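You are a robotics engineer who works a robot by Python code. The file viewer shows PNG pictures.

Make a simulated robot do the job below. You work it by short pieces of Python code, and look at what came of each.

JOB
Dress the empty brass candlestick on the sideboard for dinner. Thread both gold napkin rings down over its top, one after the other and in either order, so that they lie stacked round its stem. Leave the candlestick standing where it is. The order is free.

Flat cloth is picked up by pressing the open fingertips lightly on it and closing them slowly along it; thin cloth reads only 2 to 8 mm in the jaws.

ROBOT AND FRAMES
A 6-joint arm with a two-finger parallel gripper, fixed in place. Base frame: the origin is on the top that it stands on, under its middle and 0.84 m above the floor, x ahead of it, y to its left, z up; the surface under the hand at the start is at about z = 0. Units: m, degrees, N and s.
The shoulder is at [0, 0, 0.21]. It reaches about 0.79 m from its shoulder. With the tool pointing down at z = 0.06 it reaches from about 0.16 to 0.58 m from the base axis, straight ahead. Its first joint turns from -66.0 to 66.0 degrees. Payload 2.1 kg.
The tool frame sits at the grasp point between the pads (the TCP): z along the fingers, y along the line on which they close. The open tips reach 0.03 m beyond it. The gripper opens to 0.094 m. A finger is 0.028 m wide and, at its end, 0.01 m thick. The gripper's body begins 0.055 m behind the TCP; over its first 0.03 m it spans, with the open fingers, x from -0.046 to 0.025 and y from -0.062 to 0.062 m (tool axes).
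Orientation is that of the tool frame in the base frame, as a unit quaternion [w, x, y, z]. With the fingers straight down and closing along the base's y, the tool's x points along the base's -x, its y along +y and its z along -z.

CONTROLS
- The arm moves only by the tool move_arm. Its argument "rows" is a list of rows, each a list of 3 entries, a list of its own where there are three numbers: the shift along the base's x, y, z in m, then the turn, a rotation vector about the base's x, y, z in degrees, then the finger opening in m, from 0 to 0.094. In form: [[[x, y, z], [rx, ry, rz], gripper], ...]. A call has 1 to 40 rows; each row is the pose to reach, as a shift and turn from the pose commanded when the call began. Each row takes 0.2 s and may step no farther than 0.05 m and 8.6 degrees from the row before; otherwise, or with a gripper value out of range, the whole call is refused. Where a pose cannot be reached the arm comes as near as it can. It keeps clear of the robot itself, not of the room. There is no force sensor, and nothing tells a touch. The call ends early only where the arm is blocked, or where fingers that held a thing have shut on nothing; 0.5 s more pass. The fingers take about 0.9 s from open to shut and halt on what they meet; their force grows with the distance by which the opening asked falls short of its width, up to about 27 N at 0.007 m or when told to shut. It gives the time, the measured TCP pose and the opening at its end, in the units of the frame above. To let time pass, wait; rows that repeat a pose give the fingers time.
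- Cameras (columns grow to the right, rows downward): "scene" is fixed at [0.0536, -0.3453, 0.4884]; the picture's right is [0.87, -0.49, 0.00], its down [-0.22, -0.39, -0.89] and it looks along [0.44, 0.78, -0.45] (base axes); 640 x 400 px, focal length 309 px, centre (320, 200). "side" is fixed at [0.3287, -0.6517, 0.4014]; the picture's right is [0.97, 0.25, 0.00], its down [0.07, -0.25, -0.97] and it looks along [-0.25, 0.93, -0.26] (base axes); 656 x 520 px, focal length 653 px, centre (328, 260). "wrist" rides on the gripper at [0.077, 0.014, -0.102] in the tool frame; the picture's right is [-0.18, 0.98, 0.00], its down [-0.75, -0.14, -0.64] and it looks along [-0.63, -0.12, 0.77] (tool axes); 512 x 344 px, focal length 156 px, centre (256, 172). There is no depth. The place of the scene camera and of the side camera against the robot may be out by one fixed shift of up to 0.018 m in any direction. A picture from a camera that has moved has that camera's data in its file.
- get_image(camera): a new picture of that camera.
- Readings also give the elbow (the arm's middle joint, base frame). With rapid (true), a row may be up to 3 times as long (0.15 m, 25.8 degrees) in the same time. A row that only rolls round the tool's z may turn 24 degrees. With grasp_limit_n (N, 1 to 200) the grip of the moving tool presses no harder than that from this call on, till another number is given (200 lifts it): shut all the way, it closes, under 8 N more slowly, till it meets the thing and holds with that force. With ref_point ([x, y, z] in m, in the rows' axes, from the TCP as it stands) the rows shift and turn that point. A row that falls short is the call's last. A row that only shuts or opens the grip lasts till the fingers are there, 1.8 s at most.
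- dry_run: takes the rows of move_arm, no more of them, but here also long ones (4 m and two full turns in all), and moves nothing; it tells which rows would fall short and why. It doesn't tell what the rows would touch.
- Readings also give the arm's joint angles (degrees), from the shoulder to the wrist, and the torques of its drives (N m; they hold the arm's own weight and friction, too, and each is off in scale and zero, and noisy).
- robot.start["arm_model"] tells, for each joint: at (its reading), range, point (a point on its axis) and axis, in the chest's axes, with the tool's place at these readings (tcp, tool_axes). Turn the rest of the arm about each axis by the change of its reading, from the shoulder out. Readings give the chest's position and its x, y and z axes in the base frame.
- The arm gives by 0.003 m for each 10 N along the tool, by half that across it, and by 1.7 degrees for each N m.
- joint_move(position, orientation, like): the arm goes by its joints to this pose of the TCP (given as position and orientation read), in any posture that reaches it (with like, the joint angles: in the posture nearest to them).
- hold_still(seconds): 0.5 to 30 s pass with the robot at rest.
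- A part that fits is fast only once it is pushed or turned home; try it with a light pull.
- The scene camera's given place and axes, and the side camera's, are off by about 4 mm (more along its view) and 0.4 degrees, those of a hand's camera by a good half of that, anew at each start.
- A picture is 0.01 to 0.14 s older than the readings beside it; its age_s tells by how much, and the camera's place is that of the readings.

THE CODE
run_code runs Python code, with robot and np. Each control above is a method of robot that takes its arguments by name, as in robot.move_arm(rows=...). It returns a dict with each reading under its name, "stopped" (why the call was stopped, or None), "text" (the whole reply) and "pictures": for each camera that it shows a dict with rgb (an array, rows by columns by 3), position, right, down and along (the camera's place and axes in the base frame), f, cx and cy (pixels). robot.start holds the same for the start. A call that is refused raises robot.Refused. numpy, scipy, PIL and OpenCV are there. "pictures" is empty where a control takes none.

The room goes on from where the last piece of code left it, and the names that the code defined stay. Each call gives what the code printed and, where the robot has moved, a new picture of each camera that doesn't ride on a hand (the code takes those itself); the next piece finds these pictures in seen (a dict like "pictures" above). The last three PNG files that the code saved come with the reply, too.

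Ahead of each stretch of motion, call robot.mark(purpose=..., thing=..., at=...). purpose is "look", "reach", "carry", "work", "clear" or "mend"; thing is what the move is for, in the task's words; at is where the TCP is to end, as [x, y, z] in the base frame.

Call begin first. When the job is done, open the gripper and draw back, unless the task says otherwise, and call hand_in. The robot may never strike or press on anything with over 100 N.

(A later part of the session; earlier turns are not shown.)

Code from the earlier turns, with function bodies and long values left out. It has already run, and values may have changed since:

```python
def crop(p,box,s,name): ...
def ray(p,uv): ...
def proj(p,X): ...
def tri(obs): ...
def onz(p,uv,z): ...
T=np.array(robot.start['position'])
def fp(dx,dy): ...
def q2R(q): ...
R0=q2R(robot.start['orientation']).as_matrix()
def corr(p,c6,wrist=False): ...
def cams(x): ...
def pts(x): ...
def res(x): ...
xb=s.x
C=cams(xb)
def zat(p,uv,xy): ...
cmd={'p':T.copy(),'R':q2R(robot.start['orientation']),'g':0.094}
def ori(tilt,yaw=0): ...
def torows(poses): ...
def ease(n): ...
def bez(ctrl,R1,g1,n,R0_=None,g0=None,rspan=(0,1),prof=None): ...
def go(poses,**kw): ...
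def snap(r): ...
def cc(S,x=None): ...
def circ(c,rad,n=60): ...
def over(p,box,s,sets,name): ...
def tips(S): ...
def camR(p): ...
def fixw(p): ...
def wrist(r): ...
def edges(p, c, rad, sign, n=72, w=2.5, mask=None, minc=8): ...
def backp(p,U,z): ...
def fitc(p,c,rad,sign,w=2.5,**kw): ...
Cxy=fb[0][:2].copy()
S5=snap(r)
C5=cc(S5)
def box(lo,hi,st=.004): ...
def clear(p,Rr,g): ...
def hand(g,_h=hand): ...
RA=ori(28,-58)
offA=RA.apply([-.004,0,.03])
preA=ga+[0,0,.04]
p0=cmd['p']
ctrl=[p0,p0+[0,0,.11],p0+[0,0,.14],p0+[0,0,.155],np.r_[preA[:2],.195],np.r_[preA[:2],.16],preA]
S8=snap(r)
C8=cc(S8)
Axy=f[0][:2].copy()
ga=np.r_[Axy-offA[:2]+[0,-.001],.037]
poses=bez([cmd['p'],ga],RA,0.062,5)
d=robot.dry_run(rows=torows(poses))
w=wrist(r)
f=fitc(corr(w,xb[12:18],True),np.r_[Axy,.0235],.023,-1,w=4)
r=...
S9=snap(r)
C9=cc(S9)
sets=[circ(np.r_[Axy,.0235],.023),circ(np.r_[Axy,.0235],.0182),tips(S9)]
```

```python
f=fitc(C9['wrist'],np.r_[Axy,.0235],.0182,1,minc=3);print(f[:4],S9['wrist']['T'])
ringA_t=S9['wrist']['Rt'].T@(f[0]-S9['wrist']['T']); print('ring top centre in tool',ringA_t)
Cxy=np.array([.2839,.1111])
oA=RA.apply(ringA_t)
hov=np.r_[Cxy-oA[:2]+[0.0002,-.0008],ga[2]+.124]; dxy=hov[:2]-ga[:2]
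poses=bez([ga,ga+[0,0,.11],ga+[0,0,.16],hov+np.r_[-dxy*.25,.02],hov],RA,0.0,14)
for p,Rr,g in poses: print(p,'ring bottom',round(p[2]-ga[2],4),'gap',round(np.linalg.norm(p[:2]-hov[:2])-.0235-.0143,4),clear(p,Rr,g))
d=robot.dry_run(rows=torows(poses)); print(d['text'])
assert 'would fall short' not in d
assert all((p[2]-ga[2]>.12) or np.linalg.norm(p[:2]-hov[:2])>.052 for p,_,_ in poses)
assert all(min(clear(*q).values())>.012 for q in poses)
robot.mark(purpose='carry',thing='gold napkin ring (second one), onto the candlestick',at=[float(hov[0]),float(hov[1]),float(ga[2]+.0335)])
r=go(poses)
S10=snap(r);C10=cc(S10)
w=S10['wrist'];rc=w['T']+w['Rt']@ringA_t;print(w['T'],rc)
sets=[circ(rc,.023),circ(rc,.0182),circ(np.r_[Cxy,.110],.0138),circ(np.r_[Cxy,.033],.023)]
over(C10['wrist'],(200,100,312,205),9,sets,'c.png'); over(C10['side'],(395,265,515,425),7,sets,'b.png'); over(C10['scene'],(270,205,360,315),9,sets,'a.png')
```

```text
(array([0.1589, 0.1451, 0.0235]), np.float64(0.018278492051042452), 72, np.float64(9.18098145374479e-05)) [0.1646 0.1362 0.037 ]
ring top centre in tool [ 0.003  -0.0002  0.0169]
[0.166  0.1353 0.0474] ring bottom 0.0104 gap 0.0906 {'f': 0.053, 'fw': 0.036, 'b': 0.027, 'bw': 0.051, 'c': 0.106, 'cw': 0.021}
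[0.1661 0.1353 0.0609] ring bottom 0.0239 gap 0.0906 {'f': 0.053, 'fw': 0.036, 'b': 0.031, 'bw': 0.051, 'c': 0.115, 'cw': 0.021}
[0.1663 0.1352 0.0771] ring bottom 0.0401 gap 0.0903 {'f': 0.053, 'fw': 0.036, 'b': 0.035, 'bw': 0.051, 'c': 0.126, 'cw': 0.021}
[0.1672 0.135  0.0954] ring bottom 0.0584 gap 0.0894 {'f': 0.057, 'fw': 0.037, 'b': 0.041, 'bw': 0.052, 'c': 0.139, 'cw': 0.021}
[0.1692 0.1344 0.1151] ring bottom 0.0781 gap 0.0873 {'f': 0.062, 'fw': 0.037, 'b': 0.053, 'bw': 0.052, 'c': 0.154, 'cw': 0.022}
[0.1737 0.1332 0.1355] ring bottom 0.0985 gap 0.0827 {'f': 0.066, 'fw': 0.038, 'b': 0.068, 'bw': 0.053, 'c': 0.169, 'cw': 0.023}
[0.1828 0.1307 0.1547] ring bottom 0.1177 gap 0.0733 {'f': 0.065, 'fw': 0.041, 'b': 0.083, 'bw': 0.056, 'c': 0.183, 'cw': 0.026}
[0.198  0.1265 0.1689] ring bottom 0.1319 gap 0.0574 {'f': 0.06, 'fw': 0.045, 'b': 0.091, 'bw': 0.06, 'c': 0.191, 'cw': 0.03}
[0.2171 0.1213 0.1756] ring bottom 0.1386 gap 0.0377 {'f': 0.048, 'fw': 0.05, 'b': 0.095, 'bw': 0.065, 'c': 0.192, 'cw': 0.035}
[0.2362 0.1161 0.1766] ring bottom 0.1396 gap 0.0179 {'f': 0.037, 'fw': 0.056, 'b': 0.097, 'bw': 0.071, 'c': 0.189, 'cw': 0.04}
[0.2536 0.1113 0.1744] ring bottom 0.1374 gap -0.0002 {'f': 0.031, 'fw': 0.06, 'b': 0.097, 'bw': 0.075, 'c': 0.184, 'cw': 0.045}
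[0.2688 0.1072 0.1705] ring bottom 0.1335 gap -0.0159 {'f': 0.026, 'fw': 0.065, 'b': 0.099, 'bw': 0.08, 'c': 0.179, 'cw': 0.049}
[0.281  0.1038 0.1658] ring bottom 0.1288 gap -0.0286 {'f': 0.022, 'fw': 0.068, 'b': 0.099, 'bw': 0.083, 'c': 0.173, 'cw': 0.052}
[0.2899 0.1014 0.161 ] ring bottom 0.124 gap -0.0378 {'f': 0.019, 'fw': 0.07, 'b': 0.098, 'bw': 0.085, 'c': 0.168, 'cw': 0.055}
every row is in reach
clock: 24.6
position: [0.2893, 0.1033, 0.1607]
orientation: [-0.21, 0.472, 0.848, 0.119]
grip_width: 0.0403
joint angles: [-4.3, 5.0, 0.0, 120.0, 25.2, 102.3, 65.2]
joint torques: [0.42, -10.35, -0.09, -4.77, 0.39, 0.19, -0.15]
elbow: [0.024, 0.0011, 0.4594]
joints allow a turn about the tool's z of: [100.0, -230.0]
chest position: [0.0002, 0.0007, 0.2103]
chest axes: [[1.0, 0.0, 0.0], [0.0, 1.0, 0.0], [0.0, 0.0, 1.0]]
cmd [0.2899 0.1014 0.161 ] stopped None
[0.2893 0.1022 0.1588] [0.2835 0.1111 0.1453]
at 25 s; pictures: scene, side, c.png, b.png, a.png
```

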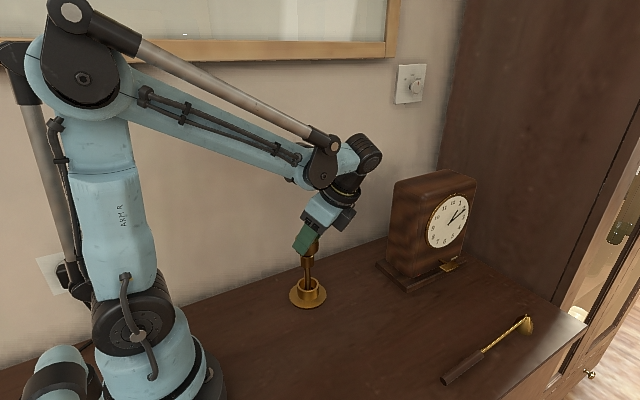

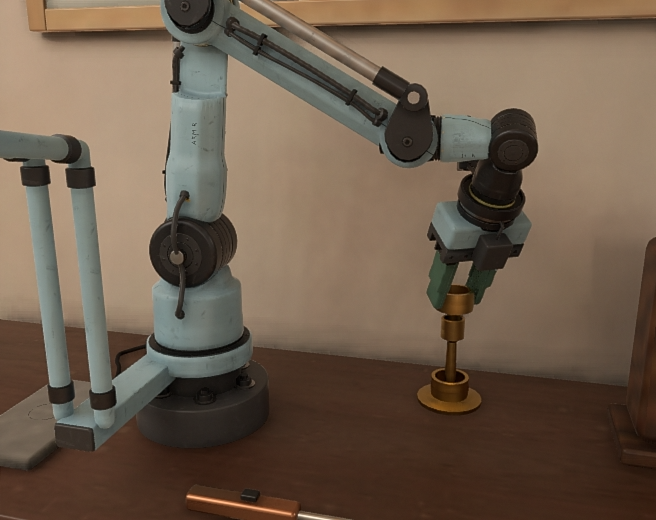

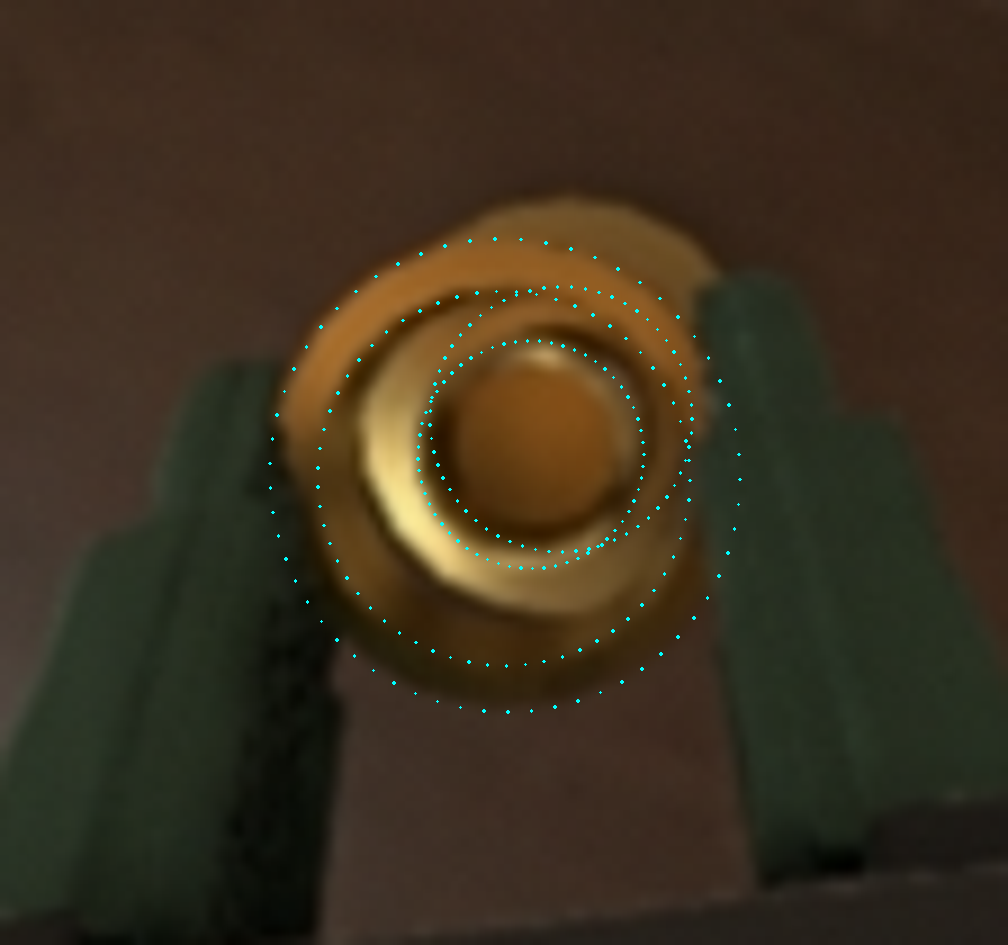

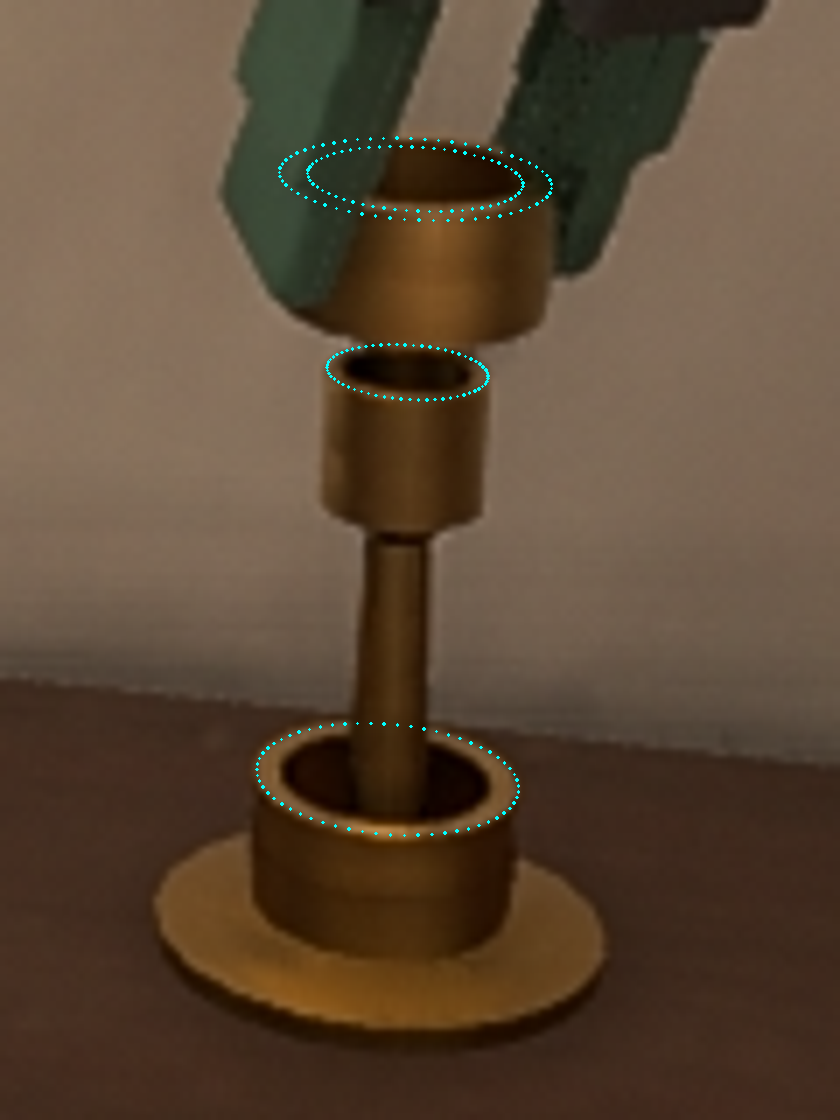

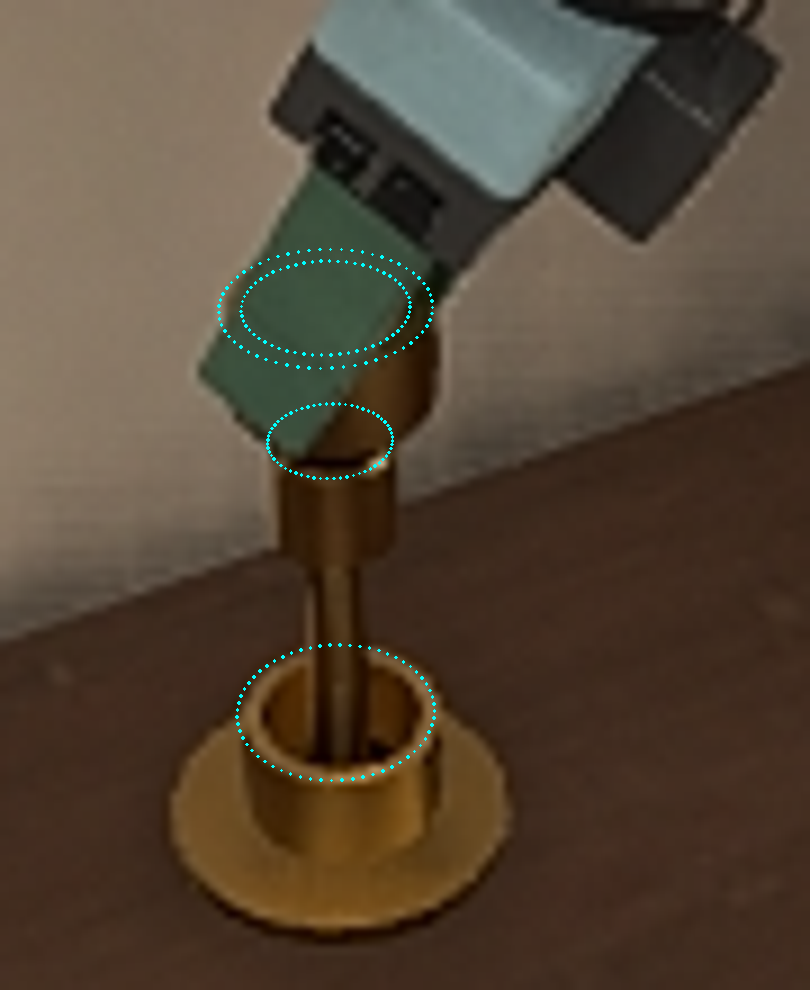

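```python
pl=np.r_[hov[0],hov[1]+0.0003,ga[2]+0.0332]
print(clear(pl,RA,.04))
assert clear(pl,RA,.04)['b']>.008
poses=bez([cmd['p'],pl],RA,0.0,12)
d=robot.dry_run(rows=torows(poses)); print(d['text']); assert 'would fall short' not in d
robot.mark(purpose='carry',thing='gold napkin ring (second one), down over the candlestick',at=list(map(float,pl)))
r=go(poses)
S11=snap(r);C11=cc(S11)
w=S11['wrist'];rc=w['T']+w['Rt']@ringA_t;print(w['T'],rc)
crop(C11['wrist'],(180,80,350,225),6,'c.png'); crop(C11['side'],(400,310,520,430),8,'b.png'); crop(C11['scene'],(270,225,360,325),9,'a.png')
```

```text
{'f': 0.005, 'fw': 0.07, 'b': 0.017, 'bw': 0.085, 'c': 0.078, 'cw': 0.055}
every row is in reach
clock: 27.3
position: [0.2893, 0.103, 0.0708]
orientation: [-0.212, 0.471, 0.848, 0.12]
grip_width: 0.0403
joint angles: [-4.0, 20.7, 0.0, 142.9, 25.4, 102.7, 64.9]
joint torques: [0.55, -9.63, 0.01, -2.69, -0.03, -0.29, -0.13]
elbow: [0.0869, 0.0067, 0.4448]
joints allow a turn about the tool's z of: [100.0, -230.0]
chest position: [0.0002, 0.0007, 0.2103]
chest axes: [[1.0, 0.0, 0.0], [0.0, 1.0, 0.0], [0.0, 0.0, 1.0]]
cmd [0.2899 0.1017 0.0702] stopped None
[0.2902 0.1015 0.0711] [0.2845 0.1105 0.0576]
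at 27 s; pictures: scene, side, c.png, b.png, a.png
```

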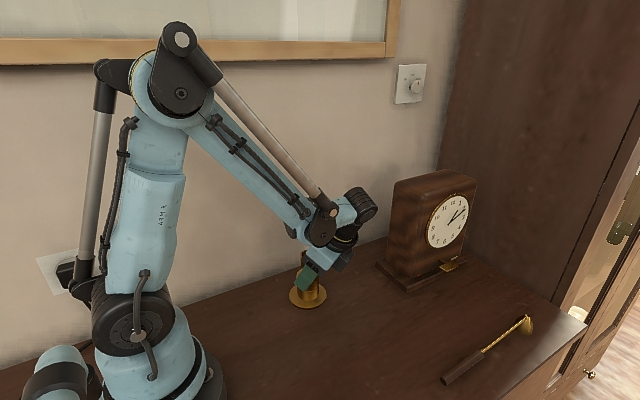

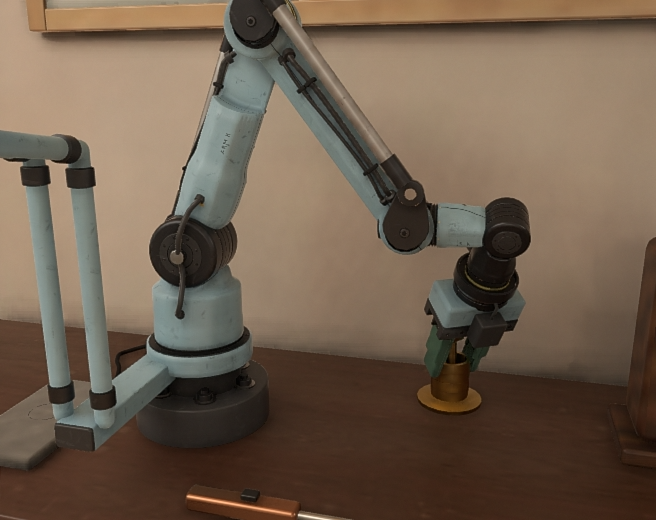

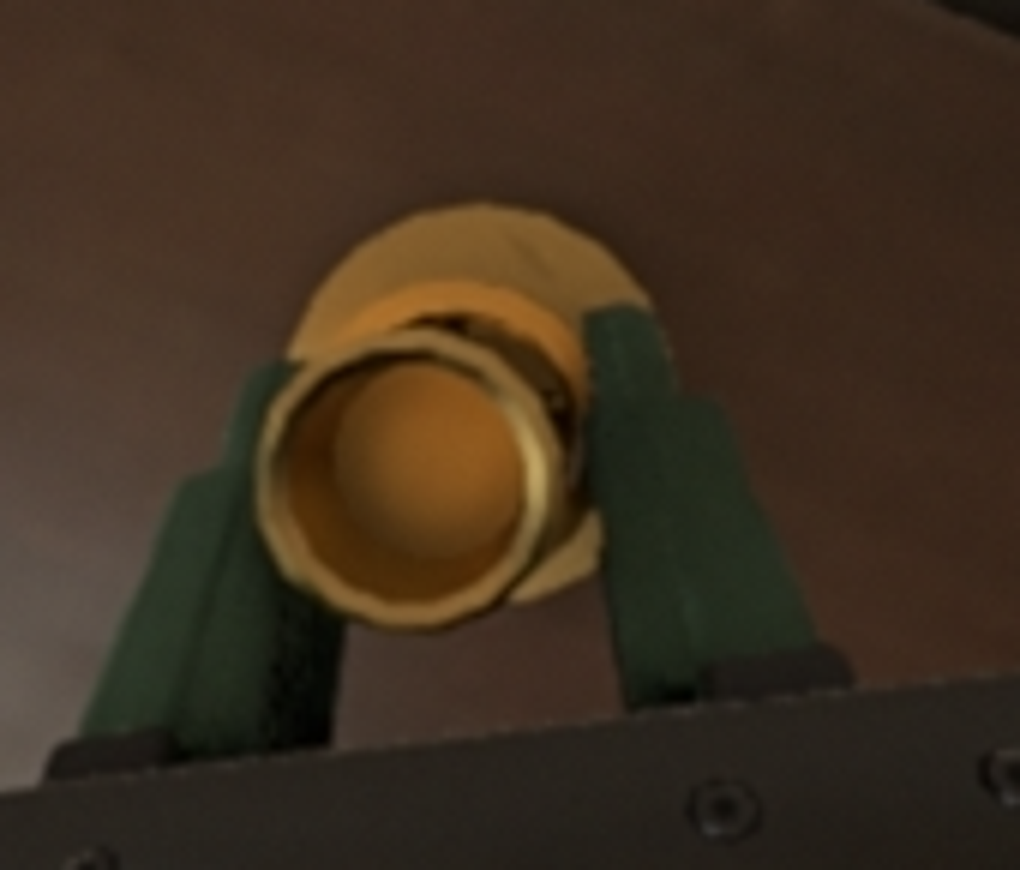

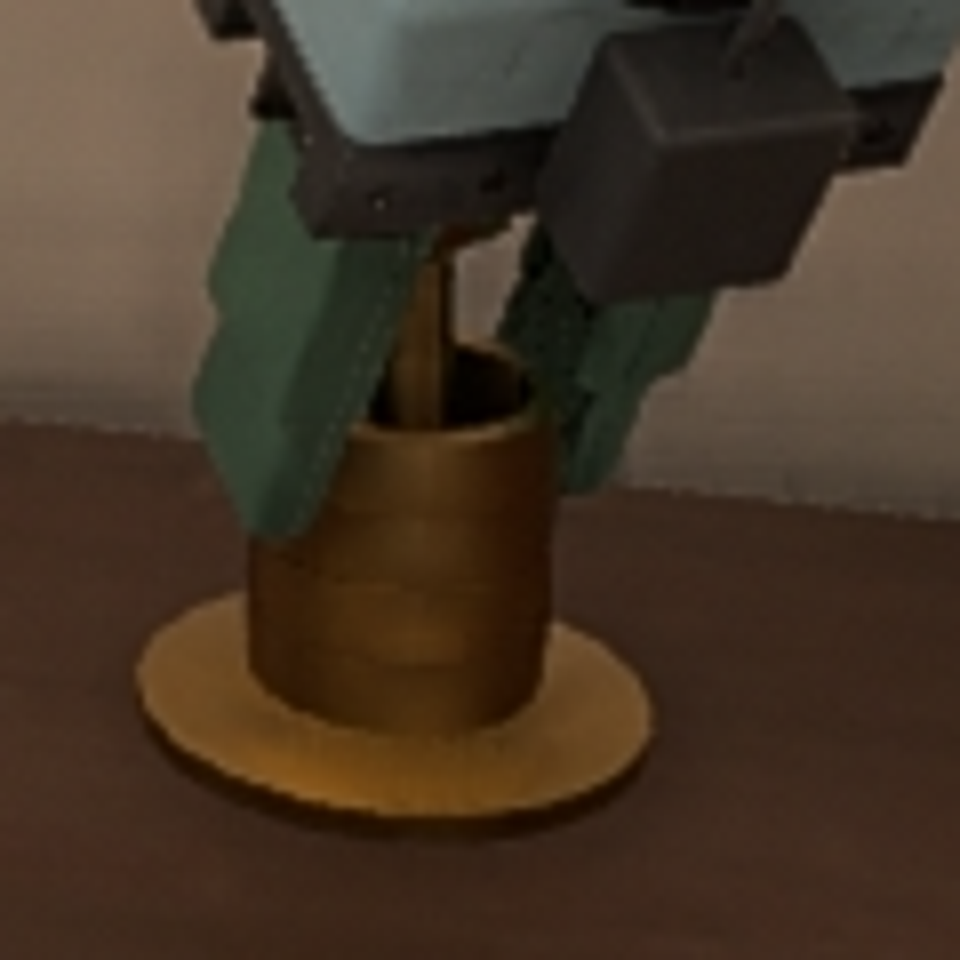

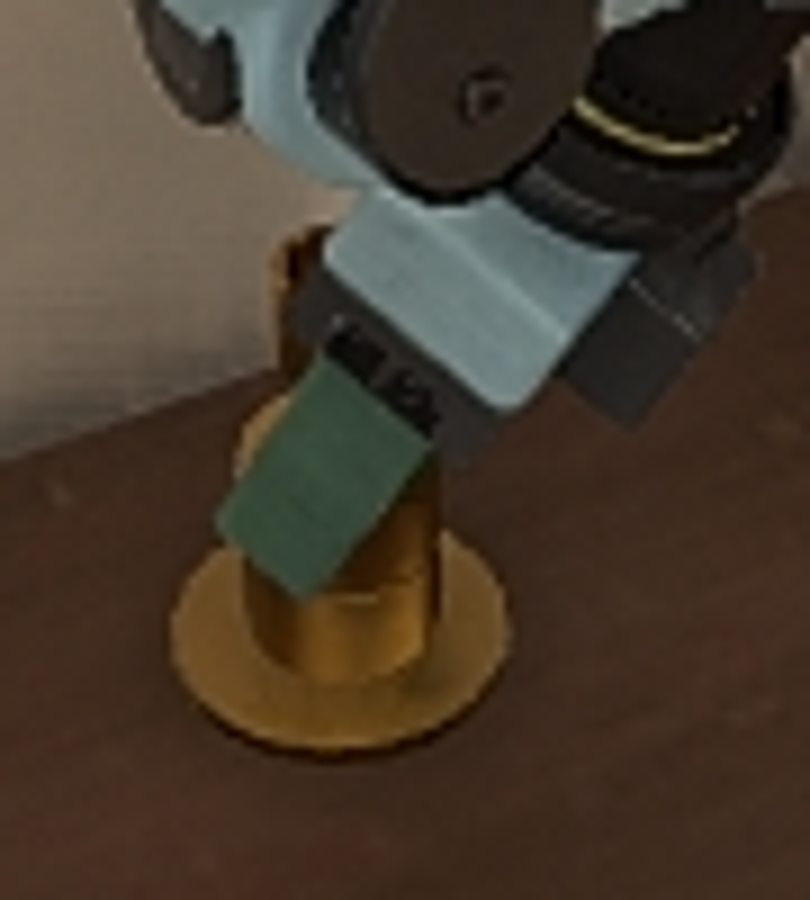

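```python
end=pl+np.array([.03,-.065,.17])
back=bez([pl,pl+[.008,-.013,.09],end],RA,0.094,9,g0=0.075)
print([min(clear(*q).values()) for q in back])
d=robot.dry_run(rows=torows([(pl,RA,.075)]+back)); print(d['text']); assert 'would fall short' not in d
robot.mark(purpose='clear',thing='gold napkin rings on the candlestick',at=list(map(float,end)))
r=go([(pl,RA,.075)]+back)
S12=snap(r);C12=cc(S12)
crop(C12['side'],(390,300,510,425),8,'b.png'); crop(C12['scene'],(260,235,360,325),9,'a.png')
print('foot before',fitc(C['scene'],np.r_[Cxy,.0045],.04,-1)[:3],'after',fitc(C12['scene'],np.r_[Cxy,.0045],.04,-1)[:3])
crop(C12['wrist'],(156,20,356,200),5,'c.png')
```

```text
[0.024, 0.024, 0.025, 0.03, 0.048, 0.07, 0.09, 0.108, 0.12]
every row is in reach
clock: 30.5
position: [0.3189, 0.0388, 0.2406]
orientation: [-0.21, 0.471, 0.849, 0.117]
grip_width: 0.0942
joint angles: [6.0, 5.5, 0.0, 100.3, 22.6, 106.6, 55.3]
joint torques: [-0.77, -10.15, -0.09, -5.35, 0.4, 0.21, -0.02]
elbow: [0.0211, -0.0035, 0.4593]
joints allow a turn about the tool's z of: [110.0, -220.0]
chest position: [0.0002, 0.0007, 0.2103]
chest axes: [[1.0, 0.0, 0.0], [0.0, 1.0, 0.0], [0.0, 0.0, 1.0]]
cmd [0.3199 0.0367 0.2402] stopped None
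foot before (array([0.2844, 0.111 , 0.0045]), np.float64(0.03990681589592306), 68) after (array([0.2844, 0.111 , 0.0045]), np.float64(0.039915515372108426), 65)
at 30 s; pictures: scene, side, b.png, a.png, c.png
```

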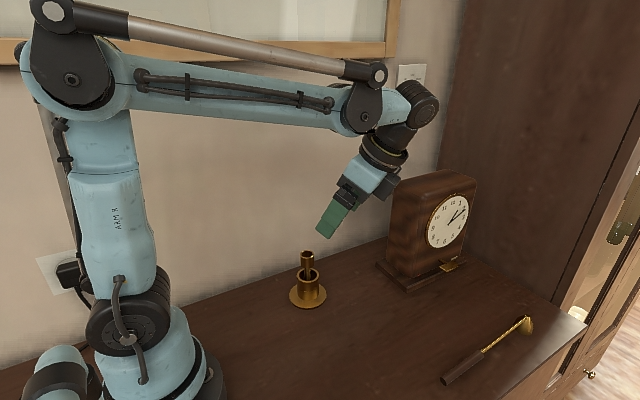

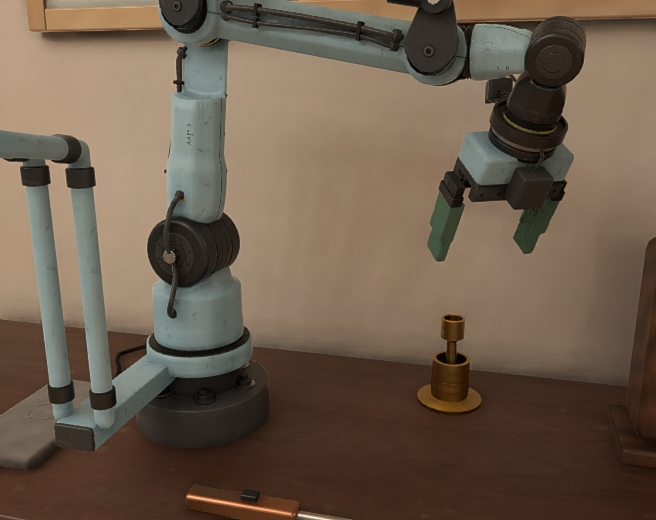

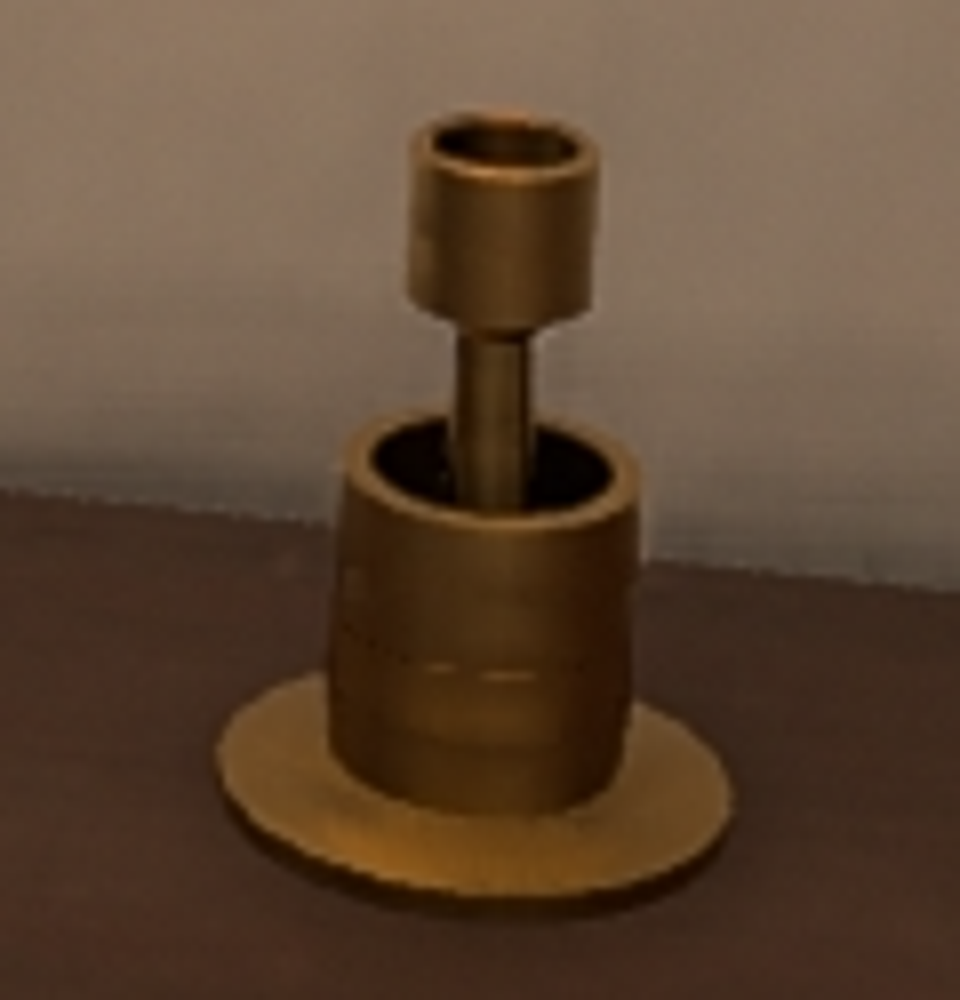

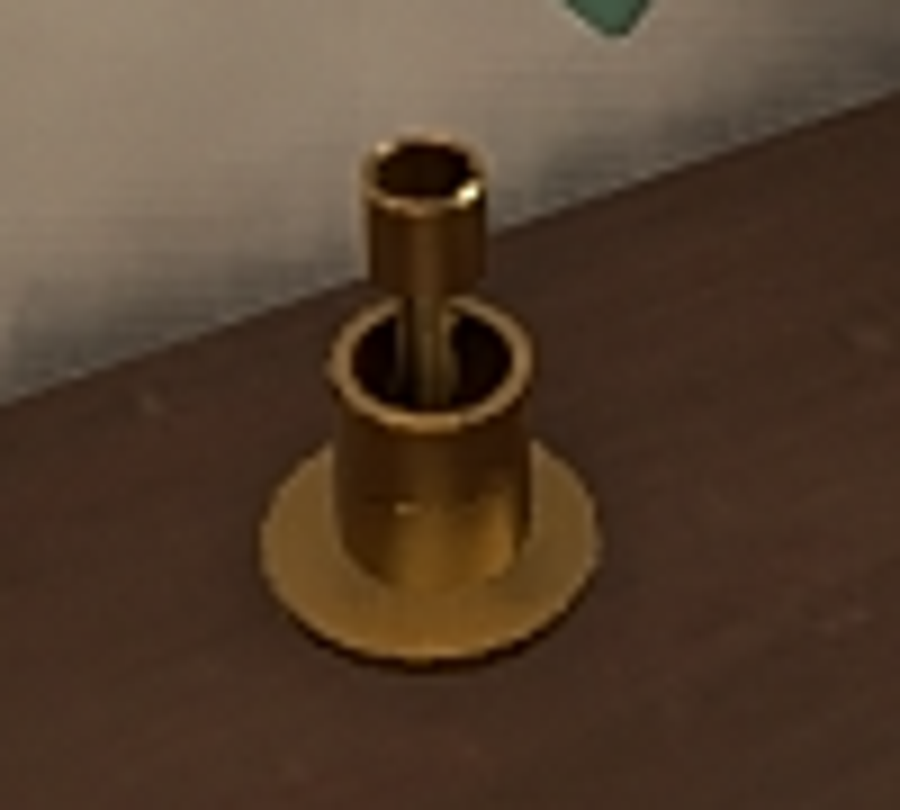

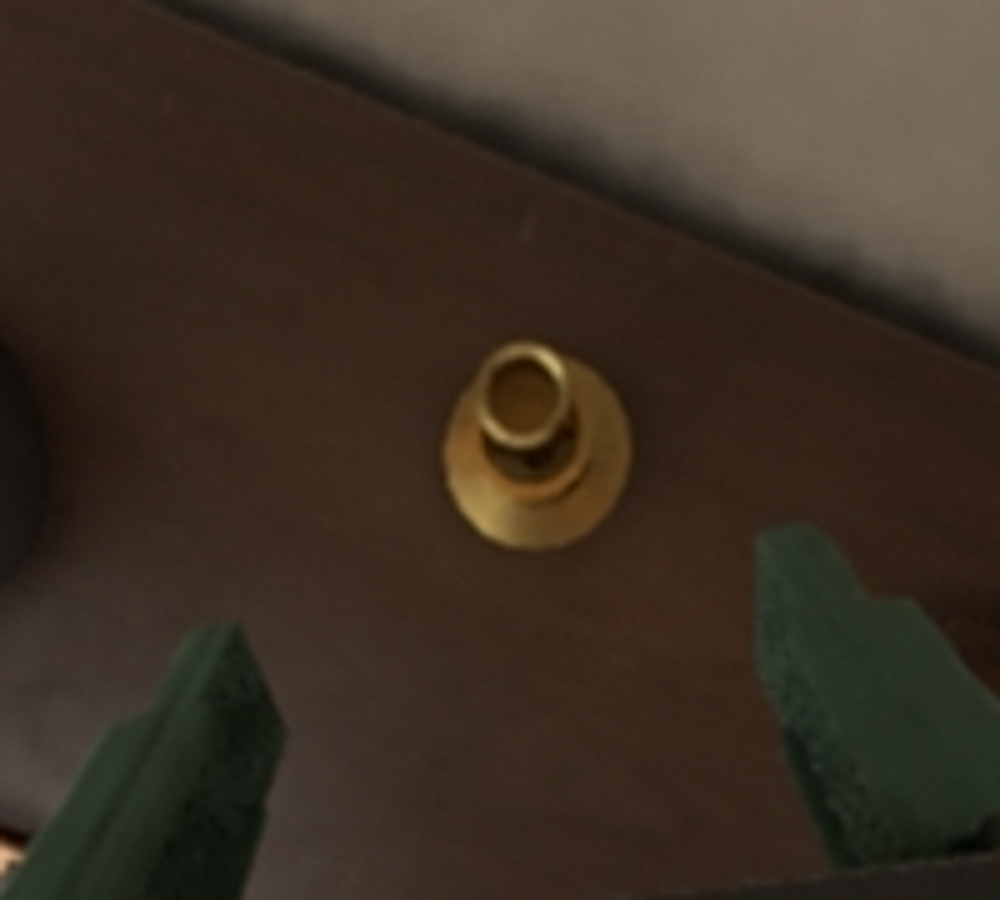

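Request:
hand_in()

```text
Handed in.
```

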